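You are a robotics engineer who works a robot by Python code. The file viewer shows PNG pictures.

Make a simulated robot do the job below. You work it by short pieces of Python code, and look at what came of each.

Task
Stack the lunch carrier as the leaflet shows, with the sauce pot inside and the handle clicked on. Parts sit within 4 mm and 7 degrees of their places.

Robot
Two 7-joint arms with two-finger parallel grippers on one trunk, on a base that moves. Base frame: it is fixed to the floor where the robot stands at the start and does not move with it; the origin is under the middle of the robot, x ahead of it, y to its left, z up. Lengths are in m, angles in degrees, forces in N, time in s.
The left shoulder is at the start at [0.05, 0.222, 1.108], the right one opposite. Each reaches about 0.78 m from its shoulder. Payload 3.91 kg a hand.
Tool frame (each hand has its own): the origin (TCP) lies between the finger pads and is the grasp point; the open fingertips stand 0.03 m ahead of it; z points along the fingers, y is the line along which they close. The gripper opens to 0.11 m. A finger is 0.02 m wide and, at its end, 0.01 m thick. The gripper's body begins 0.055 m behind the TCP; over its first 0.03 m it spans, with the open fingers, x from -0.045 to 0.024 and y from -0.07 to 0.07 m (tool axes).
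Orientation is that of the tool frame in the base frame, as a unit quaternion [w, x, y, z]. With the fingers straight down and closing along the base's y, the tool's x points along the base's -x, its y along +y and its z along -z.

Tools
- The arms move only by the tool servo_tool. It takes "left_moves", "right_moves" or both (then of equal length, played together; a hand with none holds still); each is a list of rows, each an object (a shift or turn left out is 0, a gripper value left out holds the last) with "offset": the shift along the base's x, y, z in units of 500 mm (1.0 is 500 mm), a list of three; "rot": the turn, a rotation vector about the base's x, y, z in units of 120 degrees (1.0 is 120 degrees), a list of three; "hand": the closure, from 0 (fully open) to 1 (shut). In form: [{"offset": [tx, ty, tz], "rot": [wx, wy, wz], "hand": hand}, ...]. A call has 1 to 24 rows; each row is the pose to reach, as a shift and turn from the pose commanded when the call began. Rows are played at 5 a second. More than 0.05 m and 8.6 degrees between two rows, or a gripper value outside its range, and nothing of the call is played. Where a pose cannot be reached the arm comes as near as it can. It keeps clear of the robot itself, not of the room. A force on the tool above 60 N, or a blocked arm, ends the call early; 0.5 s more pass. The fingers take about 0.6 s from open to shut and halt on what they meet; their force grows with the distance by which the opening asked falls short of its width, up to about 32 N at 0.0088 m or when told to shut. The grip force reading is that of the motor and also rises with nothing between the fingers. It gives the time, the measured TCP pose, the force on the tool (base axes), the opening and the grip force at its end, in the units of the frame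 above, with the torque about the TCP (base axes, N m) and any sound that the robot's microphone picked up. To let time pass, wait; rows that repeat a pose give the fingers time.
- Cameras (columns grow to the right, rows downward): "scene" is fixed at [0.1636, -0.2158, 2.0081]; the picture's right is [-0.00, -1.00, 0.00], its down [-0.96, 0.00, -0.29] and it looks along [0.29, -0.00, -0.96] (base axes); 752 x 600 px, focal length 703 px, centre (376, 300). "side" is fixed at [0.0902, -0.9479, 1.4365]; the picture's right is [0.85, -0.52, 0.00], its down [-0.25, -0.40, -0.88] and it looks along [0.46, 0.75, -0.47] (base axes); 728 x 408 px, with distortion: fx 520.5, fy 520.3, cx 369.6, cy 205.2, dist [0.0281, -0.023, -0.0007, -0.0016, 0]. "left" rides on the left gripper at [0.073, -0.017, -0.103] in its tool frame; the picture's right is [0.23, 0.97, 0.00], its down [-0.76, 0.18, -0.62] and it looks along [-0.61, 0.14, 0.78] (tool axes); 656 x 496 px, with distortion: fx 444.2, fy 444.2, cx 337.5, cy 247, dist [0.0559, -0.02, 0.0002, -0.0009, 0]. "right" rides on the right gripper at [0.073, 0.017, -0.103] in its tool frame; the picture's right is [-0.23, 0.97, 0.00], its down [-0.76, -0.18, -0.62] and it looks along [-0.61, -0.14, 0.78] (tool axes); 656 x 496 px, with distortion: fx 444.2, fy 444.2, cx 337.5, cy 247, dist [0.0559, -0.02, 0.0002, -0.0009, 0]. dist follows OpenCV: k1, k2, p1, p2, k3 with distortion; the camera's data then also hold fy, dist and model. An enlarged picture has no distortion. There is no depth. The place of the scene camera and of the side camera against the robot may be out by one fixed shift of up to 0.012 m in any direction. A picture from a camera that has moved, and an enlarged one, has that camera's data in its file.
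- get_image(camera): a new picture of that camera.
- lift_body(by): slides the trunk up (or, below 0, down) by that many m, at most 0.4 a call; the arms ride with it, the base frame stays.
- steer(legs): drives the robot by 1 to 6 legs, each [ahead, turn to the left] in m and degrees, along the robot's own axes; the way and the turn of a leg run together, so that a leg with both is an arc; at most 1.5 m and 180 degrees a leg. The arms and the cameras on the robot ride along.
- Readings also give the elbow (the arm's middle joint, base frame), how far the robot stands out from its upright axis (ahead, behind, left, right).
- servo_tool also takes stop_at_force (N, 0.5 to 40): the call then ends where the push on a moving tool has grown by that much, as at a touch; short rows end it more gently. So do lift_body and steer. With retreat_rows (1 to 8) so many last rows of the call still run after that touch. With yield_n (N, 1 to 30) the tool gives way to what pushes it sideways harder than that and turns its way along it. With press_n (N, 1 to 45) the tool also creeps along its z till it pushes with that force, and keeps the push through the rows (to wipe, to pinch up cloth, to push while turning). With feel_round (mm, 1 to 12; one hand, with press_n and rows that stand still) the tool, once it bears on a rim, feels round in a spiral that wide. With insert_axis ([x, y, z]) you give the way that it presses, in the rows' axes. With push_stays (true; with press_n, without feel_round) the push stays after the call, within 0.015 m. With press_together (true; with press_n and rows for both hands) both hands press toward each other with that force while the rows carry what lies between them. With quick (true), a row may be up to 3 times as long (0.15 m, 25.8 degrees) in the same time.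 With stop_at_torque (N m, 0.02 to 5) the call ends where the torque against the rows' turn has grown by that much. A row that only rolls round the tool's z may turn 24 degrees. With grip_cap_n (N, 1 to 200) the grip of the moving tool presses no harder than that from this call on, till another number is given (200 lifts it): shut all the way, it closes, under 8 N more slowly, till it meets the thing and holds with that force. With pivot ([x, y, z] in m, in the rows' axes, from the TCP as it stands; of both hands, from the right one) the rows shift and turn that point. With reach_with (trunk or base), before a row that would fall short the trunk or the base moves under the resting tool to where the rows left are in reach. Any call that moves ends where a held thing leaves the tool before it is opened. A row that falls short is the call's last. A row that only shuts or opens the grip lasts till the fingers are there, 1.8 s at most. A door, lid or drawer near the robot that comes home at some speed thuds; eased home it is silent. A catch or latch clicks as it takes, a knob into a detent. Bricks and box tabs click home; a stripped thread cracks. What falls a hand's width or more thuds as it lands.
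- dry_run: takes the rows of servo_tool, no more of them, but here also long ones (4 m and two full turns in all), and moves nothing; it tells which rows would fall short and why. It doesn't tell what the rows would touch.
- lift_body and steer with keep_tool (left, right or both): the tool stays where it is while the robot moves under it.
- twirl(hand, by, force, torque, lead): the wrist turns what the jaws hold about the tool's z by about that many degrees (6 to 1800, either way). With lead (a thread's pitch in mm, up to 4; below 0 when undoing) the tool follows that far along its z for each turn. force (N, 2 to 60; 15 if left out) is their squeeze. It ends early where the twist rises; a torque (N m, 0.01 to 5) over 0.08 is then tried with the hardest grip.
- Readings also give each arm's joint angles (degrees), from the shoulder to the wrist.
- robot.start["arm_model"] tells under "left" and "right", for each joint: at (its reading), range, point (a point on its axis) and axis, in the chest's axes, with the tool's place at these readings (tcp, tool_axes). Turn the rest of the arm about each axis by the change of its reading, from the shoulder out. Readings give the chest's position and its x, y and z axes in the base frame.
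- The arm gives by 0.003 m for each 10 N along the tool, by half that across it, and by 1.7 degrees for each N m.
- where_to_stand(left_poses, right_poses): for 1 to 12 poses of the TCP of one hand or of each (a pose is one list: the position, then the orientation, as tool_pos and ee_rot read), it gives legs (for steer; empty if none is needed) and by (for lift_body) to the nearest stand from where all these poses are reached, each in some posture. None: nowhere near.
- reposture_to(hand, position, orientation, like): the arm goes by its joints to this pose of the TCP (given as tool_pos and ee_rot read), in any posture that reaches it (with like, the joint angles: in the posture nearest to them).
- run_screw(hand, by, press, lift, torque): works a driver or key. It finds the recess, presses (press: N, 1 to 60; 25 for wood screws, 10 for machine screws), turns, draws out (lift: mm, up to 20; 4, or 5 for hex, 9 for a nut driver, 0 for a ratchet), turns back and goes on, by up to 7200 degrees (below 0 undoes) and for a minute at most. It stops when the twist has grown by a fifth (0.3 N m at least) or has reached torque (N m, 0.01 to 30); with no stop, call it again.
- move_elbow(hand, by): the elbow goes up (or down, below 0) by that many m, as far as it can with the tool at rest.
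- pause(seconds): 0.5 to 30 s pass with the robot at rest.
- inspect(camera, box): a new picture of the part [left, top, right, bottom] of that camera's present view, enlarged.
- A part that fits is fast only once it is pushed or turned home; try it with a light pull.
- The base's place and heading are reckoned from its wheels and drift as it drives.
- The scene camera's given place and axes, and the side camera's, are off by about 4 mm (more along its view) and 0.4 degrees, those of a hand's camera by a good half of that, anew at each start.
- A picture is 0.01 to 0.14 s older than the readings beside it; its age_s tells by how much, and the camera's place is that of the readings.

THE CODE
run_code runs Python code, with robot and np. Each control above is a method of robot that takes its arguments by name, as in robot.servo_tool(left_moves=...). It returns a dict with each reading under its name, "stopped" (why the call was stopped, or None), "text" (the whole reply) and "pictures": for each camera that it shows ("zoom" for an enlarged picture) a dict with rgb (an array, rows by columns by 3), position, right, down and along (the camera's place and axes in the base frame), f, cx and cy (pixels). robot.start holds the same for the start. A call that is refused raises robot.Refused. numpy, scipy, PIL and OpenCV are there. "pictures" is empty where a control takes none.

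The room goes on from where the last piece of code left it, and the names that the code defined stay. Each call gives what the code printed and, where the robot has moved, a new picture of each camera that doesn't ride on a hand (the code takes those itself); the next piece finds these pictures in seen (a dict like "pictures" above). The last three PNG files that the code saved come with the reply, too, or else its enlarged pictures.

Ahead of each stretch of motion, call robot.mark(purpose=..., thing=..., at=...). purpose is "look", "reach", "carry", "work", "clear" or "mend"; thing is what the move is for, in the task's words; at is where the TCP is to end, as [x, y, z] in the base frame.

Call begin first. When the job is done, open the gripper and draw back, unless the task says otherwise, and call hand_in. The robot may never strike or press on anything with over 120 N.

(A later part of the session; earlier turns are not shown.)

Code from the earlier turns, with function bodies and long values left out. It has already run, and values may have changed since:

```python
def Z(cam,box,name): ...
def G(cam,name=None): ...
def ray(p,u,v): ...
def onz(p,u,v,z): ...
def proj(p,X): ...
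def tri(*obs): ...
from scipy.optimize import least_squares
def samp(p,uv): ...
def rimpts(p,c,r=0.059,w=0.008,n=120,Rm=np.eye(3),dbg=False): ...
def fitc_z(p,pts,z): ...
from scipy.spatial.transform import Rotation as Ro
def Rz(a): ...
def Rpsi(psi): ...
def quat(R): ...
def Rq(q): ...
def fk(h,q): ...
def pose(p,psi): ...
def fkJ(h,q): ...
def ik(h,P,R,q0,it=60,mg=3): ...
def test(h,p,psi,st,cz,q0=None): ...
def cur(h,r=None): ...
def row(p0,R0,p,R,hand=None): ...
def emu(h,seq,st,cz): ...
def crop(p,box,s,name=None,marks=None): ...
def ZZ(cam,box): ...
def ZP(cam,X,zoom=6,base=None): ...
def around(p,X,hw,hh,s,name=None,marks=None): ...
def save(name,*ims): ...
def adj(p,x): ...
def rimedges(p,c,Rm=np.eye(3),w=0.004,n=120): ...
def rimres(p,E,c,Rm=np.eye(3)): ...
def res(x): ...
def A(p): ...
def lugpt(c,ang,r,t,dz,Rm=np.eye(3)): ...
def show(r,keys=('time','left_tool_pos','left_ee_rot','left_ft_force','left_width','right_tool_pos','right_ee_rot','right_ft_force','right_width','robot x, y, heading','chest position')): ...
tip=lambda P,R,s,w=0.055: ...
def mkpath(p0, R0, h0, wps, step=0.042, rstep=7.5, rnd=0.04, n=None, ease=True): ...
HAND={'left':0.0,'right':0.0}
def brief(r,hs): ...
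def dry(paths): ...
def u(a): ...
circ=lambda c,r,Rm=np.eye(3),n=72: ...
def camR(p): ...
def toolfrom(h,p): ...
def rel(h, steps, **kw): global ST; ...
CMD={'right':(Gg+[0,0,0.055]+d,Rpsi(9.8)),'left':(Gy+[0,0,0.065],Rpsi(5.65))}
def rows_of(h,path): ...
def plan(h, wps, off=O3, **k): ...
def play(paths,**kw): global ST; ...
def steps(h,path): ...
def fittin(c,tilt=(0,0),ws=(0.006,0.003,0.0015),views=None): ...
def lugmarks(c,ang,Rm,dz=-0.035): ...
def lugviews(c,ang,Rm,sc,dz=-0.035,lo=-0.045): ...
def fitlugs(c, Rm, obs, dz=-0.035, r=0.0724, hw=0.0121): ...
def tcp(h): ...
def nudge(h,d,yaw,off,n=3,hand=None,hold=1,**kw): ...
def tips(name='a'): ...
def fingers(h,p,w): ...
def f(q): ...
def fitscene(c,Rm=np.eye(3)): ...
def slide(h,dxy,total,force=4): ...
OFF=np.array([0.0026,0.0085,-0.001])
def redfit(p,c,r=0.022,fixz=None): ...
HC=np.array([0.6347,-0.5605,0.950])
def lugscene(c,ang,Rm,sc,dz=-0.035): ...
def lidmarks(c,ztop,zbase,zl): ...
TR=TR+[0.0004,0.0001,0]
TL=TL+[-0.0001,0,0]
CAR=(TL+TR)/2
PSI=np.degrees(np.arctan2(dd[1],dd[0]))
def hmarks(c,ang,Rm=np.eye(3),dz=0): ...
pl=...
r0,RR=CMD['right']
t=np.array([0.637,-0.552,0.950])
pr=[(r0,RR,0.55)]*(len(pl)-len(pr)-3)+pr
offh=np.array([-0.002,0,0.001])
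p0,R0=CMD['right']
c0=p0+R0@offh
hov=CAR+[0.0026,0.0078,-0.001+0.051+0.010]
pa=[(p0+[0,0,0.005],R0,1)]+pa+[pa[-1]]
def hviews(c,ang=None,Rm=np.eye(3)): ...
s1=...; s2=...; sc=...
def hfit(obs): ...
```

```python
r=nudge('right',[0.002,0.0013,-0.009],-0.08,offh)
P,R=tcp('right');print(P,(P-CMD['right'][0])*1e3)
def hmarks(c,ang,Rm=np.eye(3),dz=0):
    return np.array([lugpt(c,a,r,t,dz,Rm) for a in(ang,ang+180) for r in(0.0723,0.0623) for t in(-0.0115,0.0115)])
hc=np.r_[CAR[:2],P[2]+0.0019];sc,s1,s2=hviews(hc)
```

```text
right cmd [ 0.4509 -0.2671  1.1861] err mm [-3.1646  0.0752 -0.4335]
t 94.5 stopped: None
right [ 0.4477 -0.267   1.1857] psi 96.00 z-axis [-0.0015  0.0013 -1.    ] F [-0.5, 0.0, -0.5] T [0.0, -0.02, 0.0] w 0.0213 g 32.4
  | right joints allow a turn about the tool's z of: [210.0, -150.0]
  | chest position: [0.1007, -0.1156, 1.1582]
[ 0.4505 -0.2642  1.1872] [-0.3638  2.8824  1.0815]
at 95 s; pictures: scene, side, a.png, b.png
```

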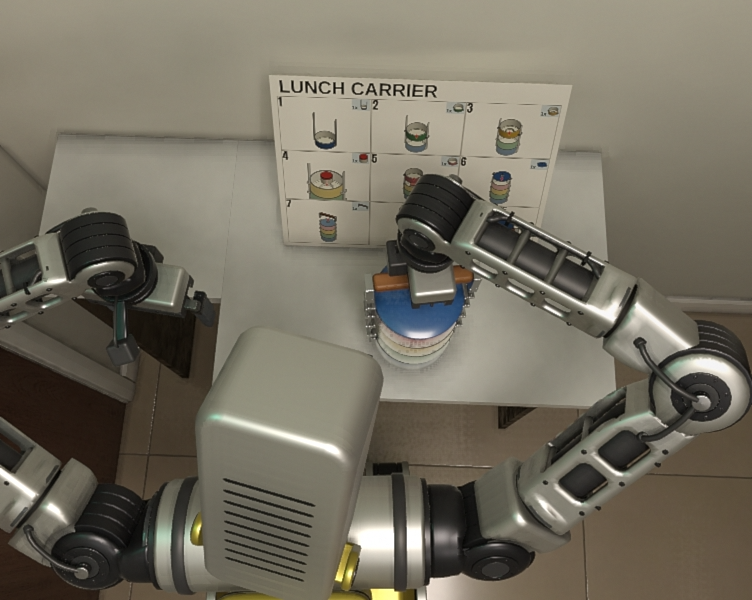

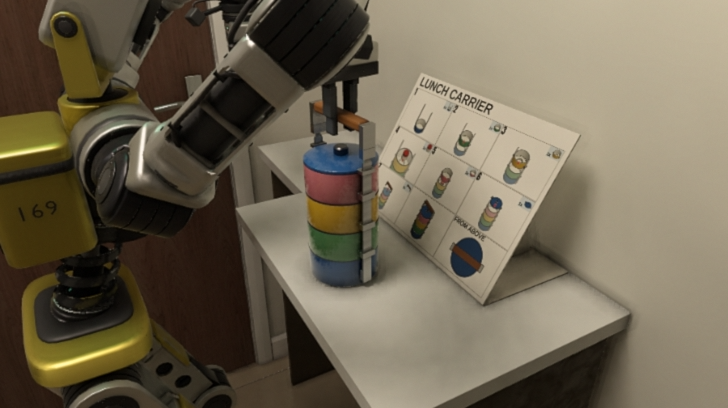

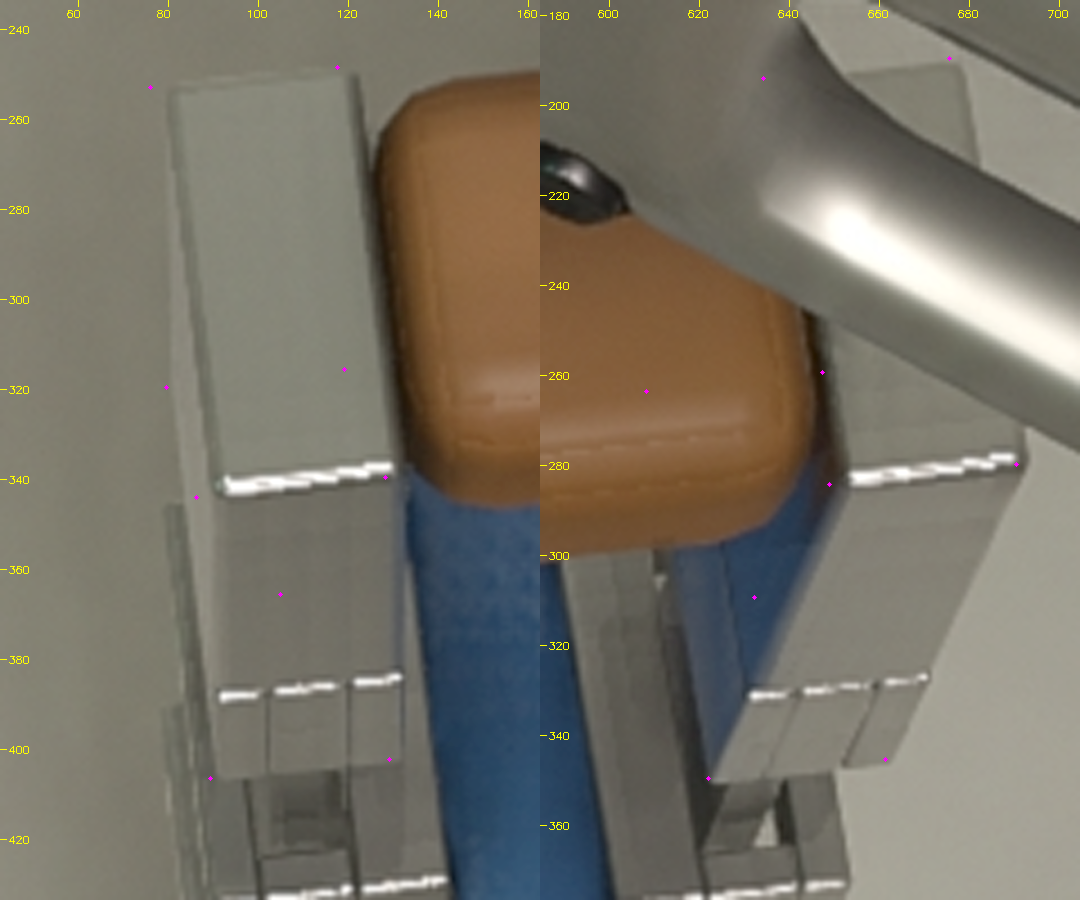

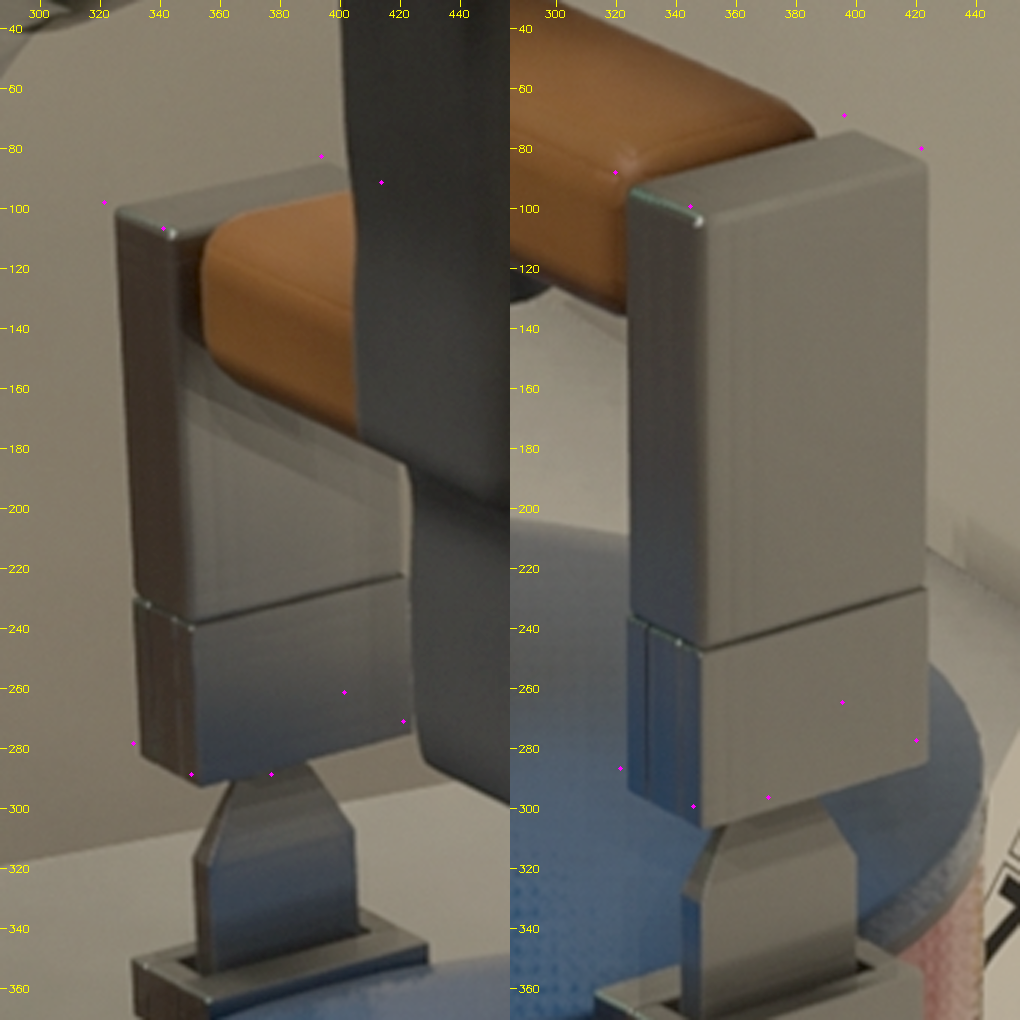

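```python
p0,R0=CMD['right'];d=np.array([-0.0003,0.0004,0])
pa=[(p0+d+[0,0,-z],R0,1) for z in(0.002,0.006,0.010,0.013,0.0155,0.018,0.020,0.022,0.024,0.026,0.028)]
robot.mark(purpose='work',thing='handle',at=[float(p0[0]),float(p0[1]),1.168])
r=play({'right':pa},stop_at_force=22)
print(r['text'])
if r['stopped']: CMD['right']=(np.r_[pa[-1][0][:2],cur('right')[0][2]],R0)
P,R=tcp('right');print(P)
hc=np.r_[CAR[:2],1.170];sc,s1,s2=hviews(hc)
```

```text
right cmd [ 0.4506 -0.2667  1.1581] err mm [-1.9646  1.4752 10.7665]
t 97.3 stopped: stopped in row 11 (right hand): the force on the tool changed by as much as was asked; the commanded pose now lies on the row's line, as far along as the tool got
right [ 0.4486 -0.2652  1.1689] psi 96.00 z-axis [ 0.0028  0.0001 -1.    ] F [-1.7, -0.5, -0.1] T [-0.05, -0.11, 0.01] w 0.0213 g 31.8
  | right joints allow a turn about the tool's z of: [210.0, -150.0]
  | chest position: [0.1, -0.116, 1.1587]
  | heard: snap
  | stopped in row 11 (right hand): the force on the tool changed by as much as was asked; the commanded pose now lies on the row's line, as far along as the tool got
time: 97.3
left_tool_pos: [0.416, 0.0592, 1.179]
left_ee_rot: [0.001, 0.085, 0.996, 0.0]
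left_ft_force: [0.2, -0.9, -0.1]
left_torque: [0.03, -0.01, 0.02]
left_width: 0.109
left_grasp_force: 0.0
left_joint angles: [129.6, 48.3, -91.6, 116.0, 126.4, -102.7, 61.5]
left_elbow: [0.3131, 0.3172, 1.2937]
right_tool_pos: [0.4486, -0.2652, 1.1689]
right_ee_rot: [-0.001, 0.743, -0.669, 0.001]
right_ft_force: [-1.7, -0.5, -0.1]
right_torque: [-0.05, -0.11, 0.01]
right_width: 0.0213
right_grasp_force: 31.8
right_joint angles: [-33.8, 140.7, 63.0, 110.8, 132.6, -88.3, -35.1]
right_elbow: [0.2966, -0.5105, 1.3538]
right joints allow a turn about the tool's z of: [210.0, -150.0]
trunk travel left (down, up): [-0.4, 0.082]
robot x, y, heading: [0.0988, -0.1104, 0.5]
stands out: [0.405, 0.293, 0.49, 0.466]
chest position: [0.1, -0.116, 1.1587]
chest axes: [[1.0, 0.0069, 0.0005], [-0.0069, 1.0, 0.0001], [-0.0005, -0.0001, 1.0]]
heard: snap
stopped in row 11 (right hand): the force on the tool changed by as much as was asked; the commanded pose now lies on the row's line, as far along as the tool got
[ 0.4482 -0.2648  1.1685]
at 97 s; pictures: scene, side, a.png, b.png
```

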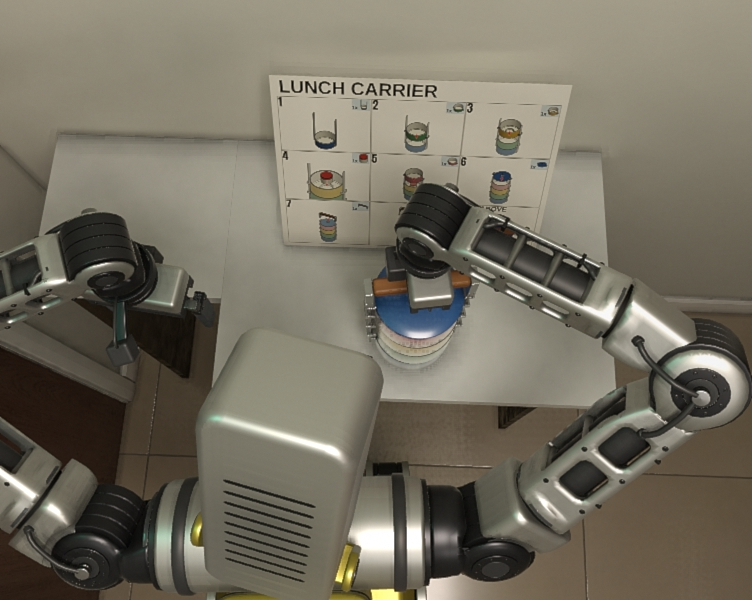

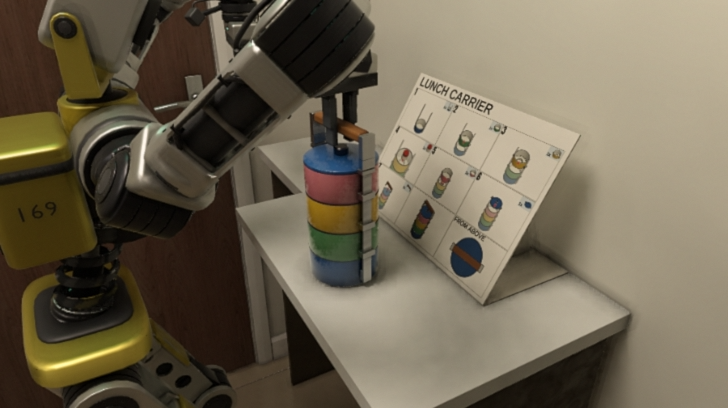

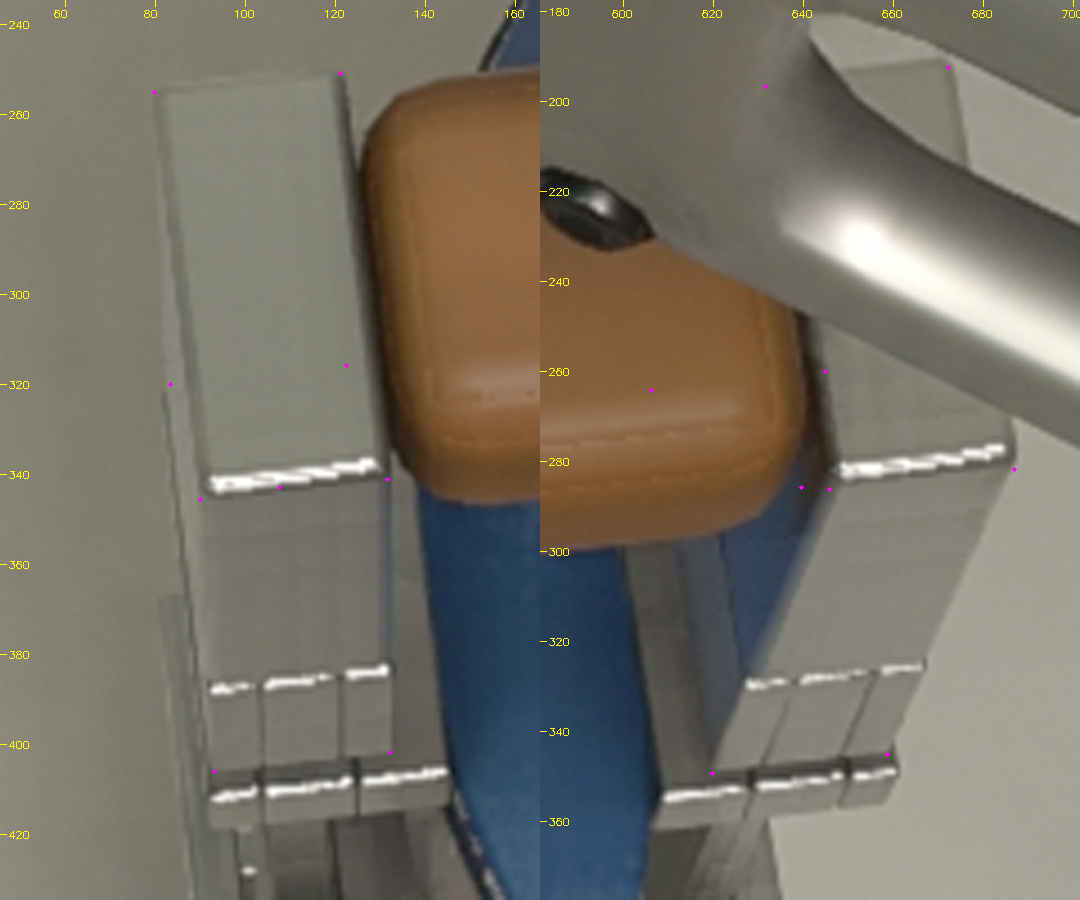

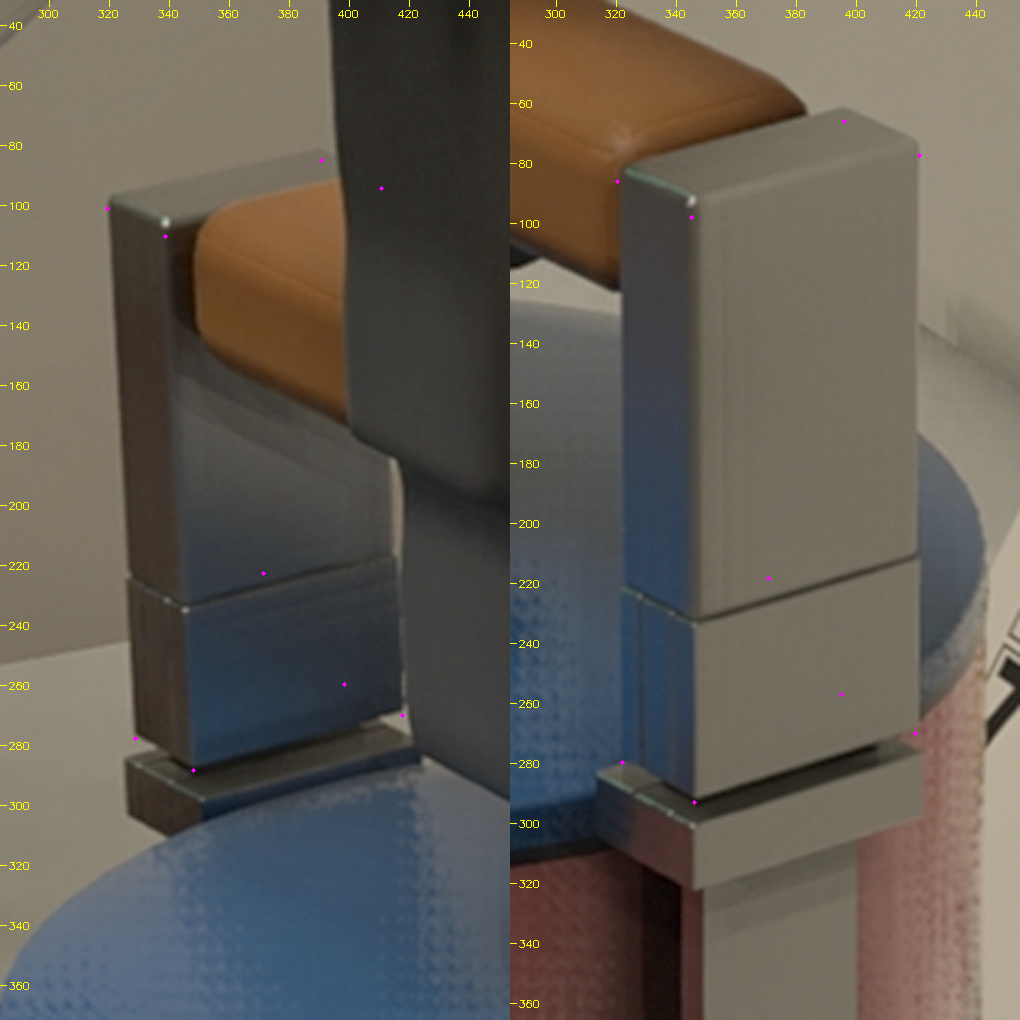

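```python
p0,R0=CMD['right']
pa=[(p0+[0,0,z],R0,1) for z in(0.0006,0.0012,0.0018,0.0022,0.0022,0.0022)]
r=play({'right':pa},stop_at_force=6)
print([l for l in r['text'].split('\n') if 'mean' in l or 'force' in l])
sc,s1,s2=hviews(hc)
```

```text
right cmd [ 0.4506 -0.2667  1.1711] err mm [-1.7646  1.3752 -2.1   ]
t 99.0 stopped: stopped in row 6 (right hand): the force on the tool changed by as much as was asked; the commanded pose now lies on the row's line, as far along as the tool got
right [ 0.4488 -0.2653  1.169 ] psi 96.00 z-axis [-0.0001  0.0028 -1.    ] F [0.0, 0.1, -1.3] T [0.03, -0.08, -0.01] w 0.0213 g 31.7
  | right joints allow a turn about the tool's z of: [210.0, -150.0]
  | chest position: [0.1004, -0.1159, 1.159]
  | stopped in row 6 (right hand): the force on the tool changed by as much as was asked; the commanded pose now lies on the row's line, as far along as the tool got
['left_ft_force: [-0.3, 0.0, 0.4]', 'left_mean force: [0.39, -0.27, -1.09]', 'left_grasp_force: 0.1', 'right_ft_force: [0.0, 0.1, -1.3]', 'right_mean force: [-1.08, -0.48, -5.38]', 'right_grasp_force: 31.7', "stopped in row 6 (right hand): the force on the tool changed by as much as was asked; the commanded pose now lies on the row's line, as far along as the tool got"]
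at 99 s; pictures: scene, side, a.png, b.png
```

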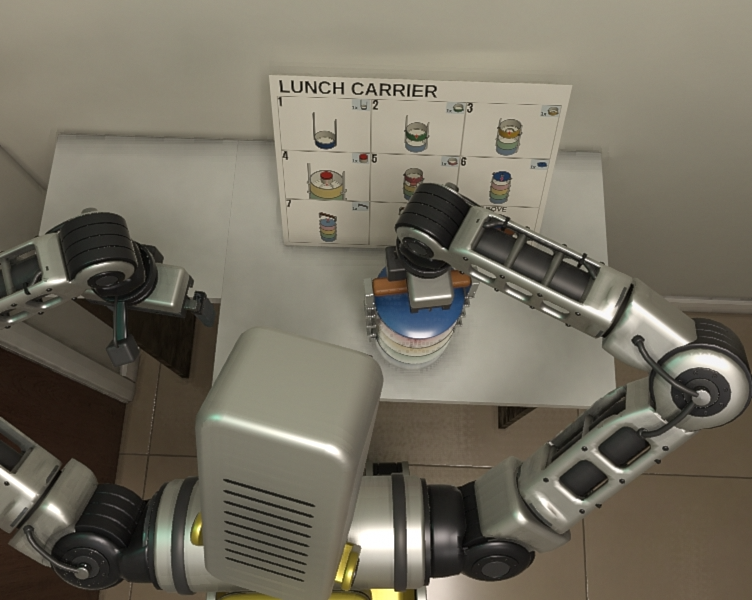

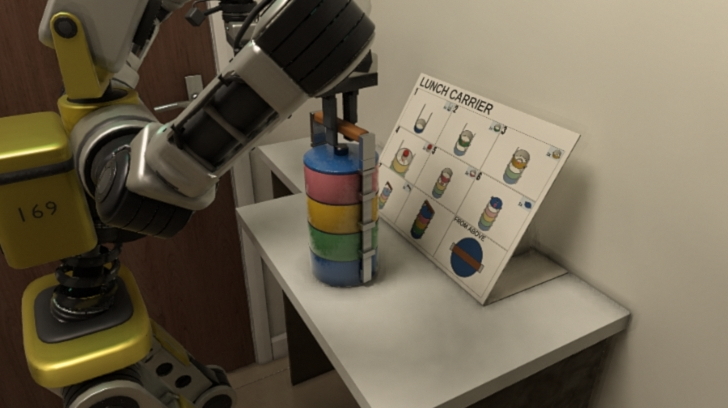

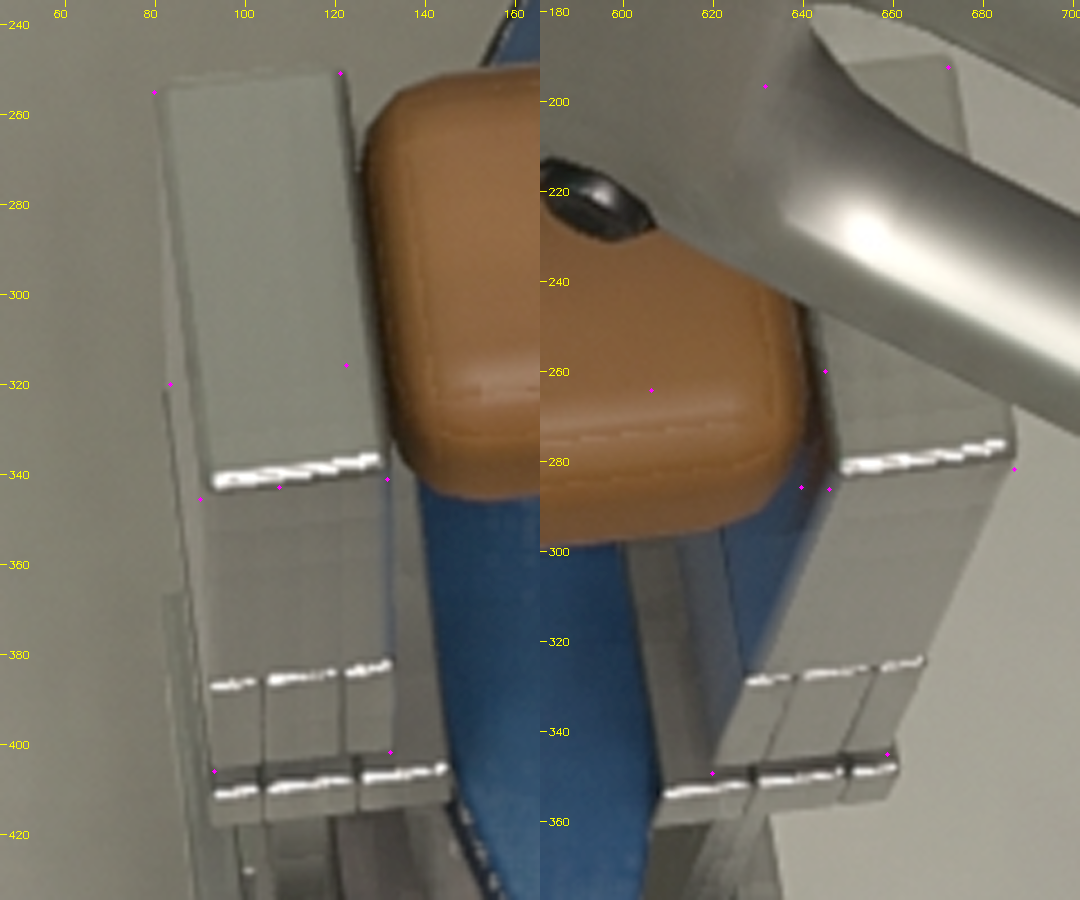

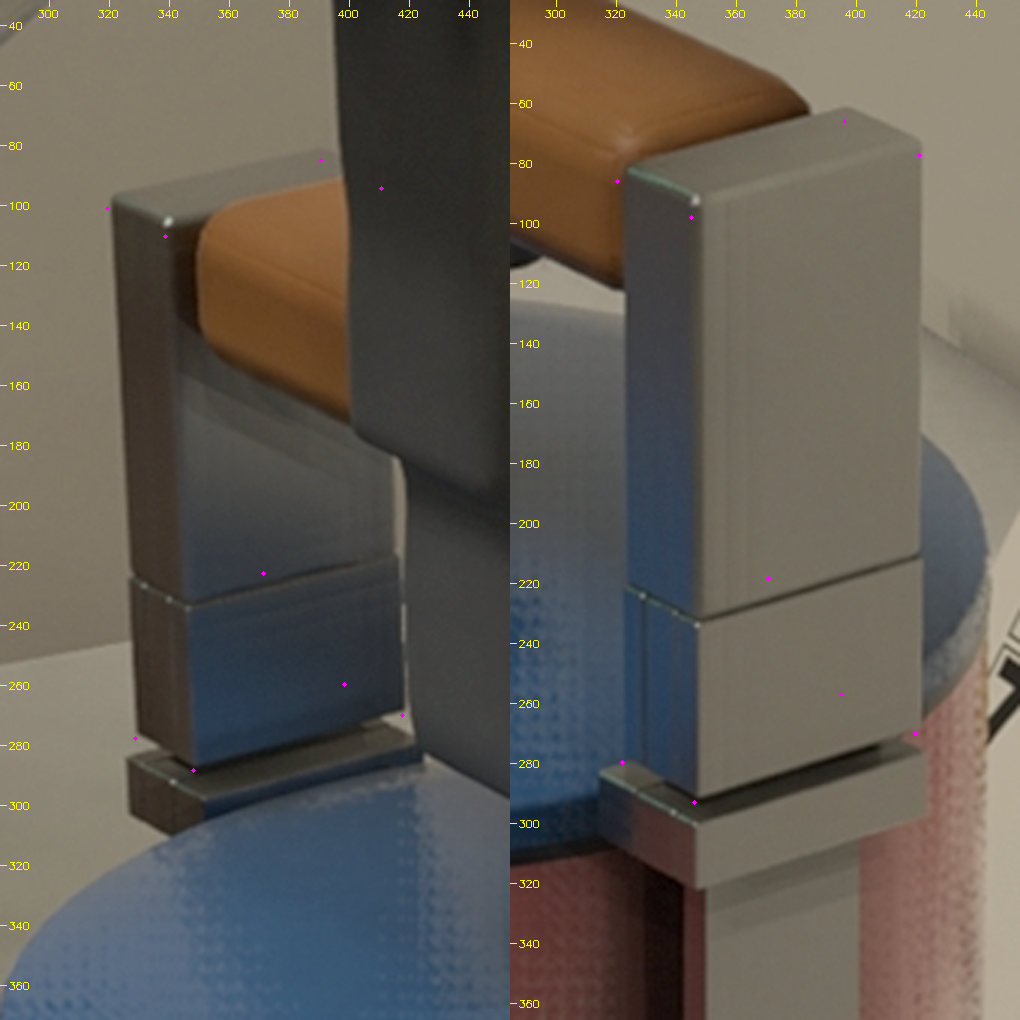

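```python
CMD['right']=(np.r_[p0[:2],1.169],R0);p0,R0=CMD['right'];HAND['right']=0.55
pr=[(p0,R0,0.68),(p0+[0,0,0.003],R0,0.55)]+plan('right',[(p0+[0,0,0.075],R0,0.45),([0.38,-0.48,1.27],Rpsi(55),0.0)],rnd=0.035)
if dry({'right':pr}):
    robot.mark(purpose='clear',thing='handle',at=list(pr[-1][0]))
    r=play({'right':pr})
    p=A(ZP('side',[0.446,-0.274,1.03],zoom=2.1));save('a',crop(p,[220,0,520,408],2.6))
    ps=ZP('scene',CAR-[0,0,0.02],zoom=5);save('b',crop(ps,[0,0,752,600],1.4))
    pz=A(ZP('side',[0.446,-0.274,1.125],zoom=5));save('c',crop(pz,[100,0,628,408],2))
```

```text
11 rows: every row is in reach
right cmd [ 0.38 -0.48  1.27] err mm [-2.5 -0.7  3.2]
t 102.0 stopped: None
right [ 0.3775 -0.4807  1.2732] psi 54.92 z-axis [ 0.0054 -0.0017 -1.    ] F [-0.2, 0.7, -0.1] T [0.01, 0.0, 0.0] w 0.1078 g 0.1
  | right joints allow a turn about the tool's z of: [220.0, -140.0]
  | chest position: [0.1005, -0.1171, 1.1579]
at 102 s; pictures: scene, side, a.png, b.png, c.png
```

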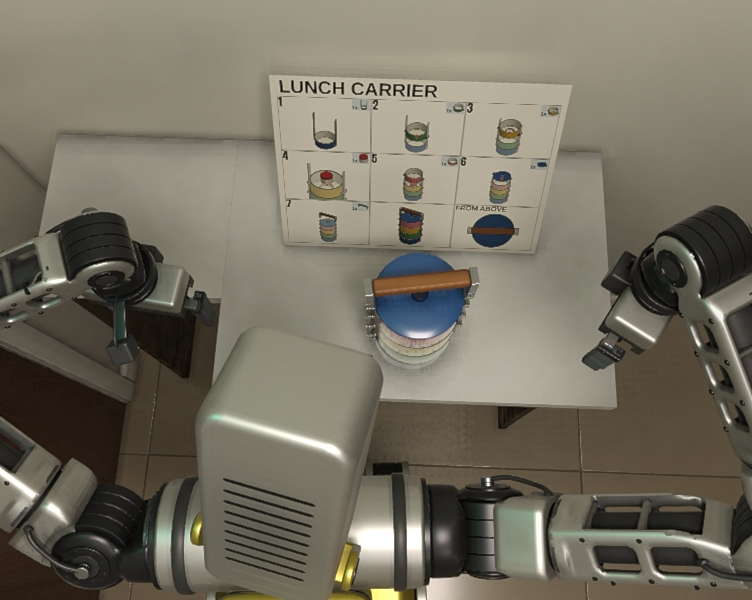

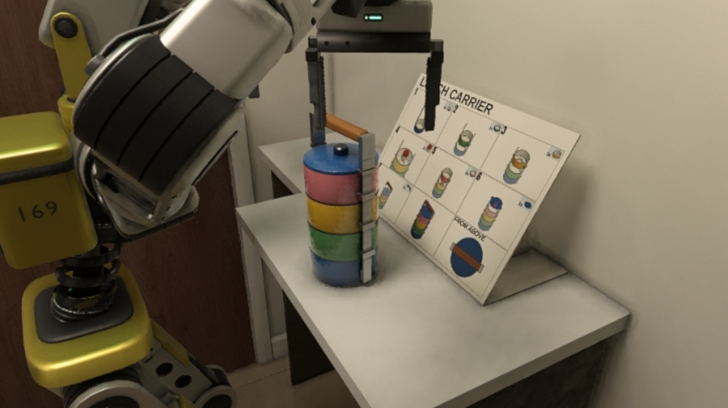

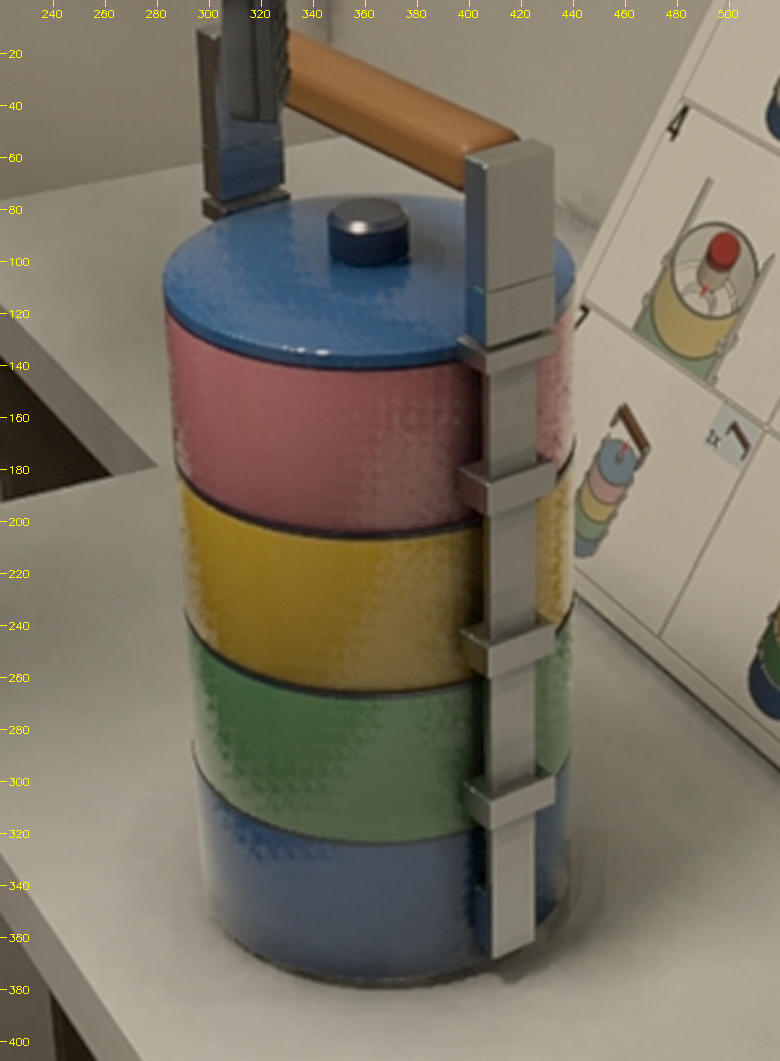

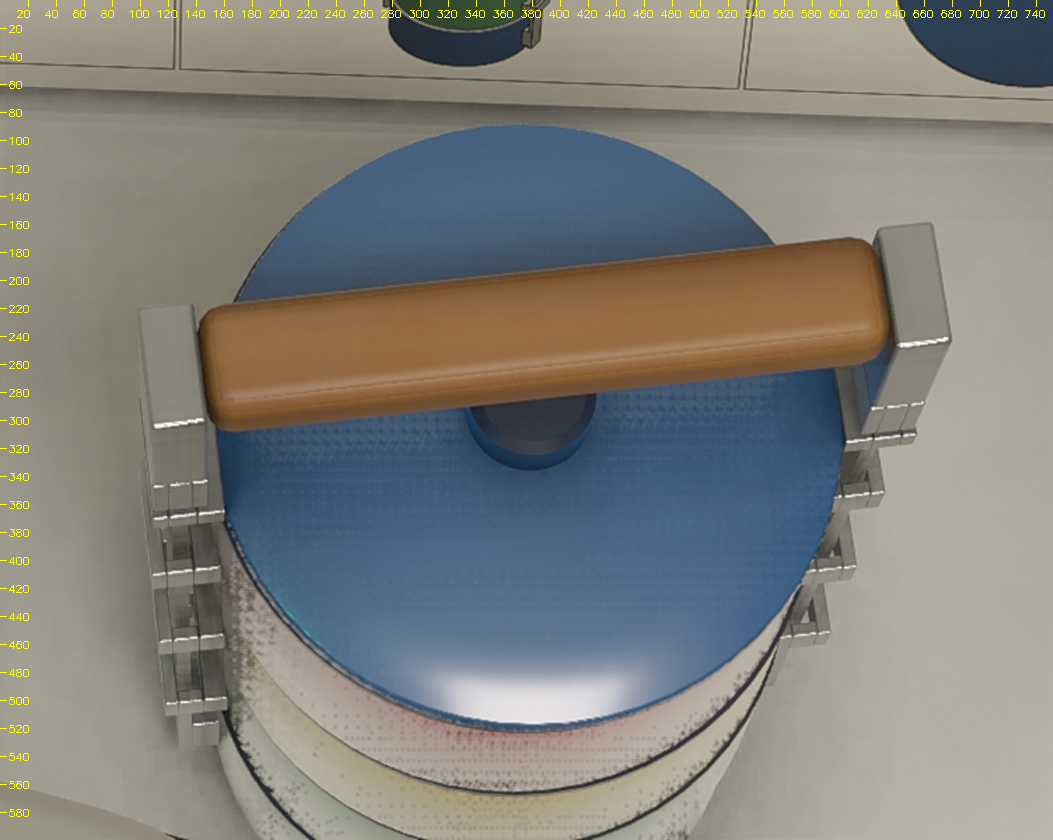

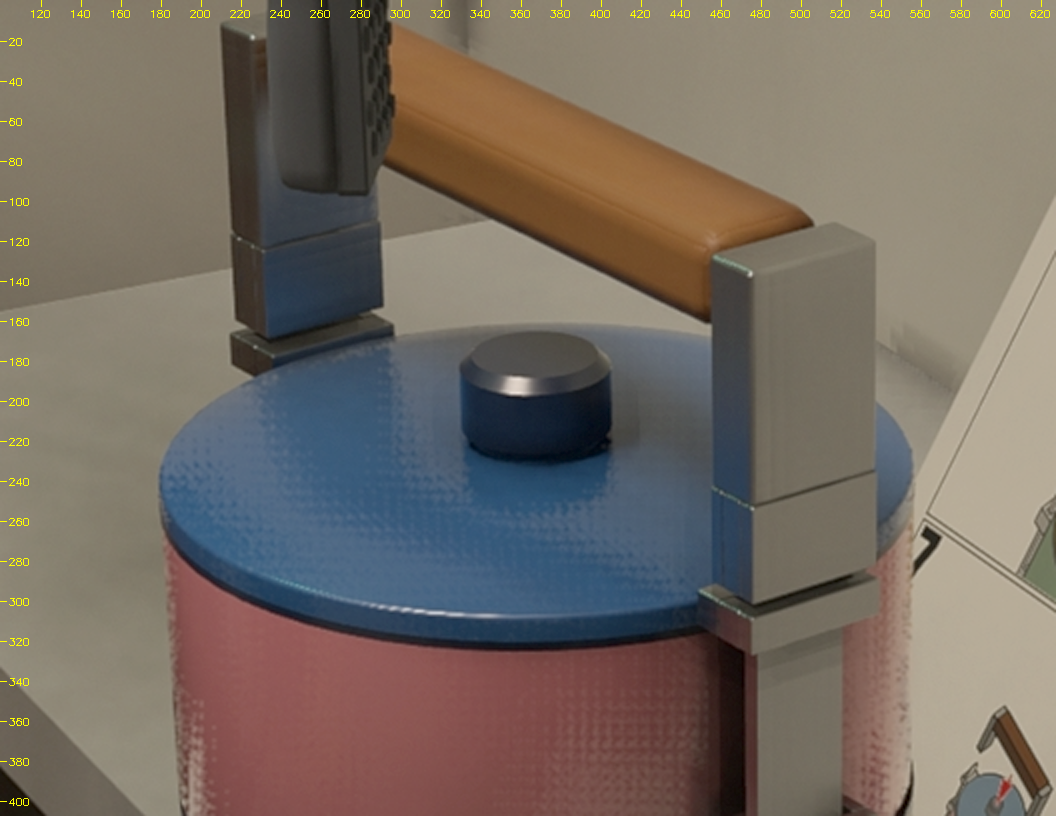

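Request:
hand_in()

```text
Handed in.
```

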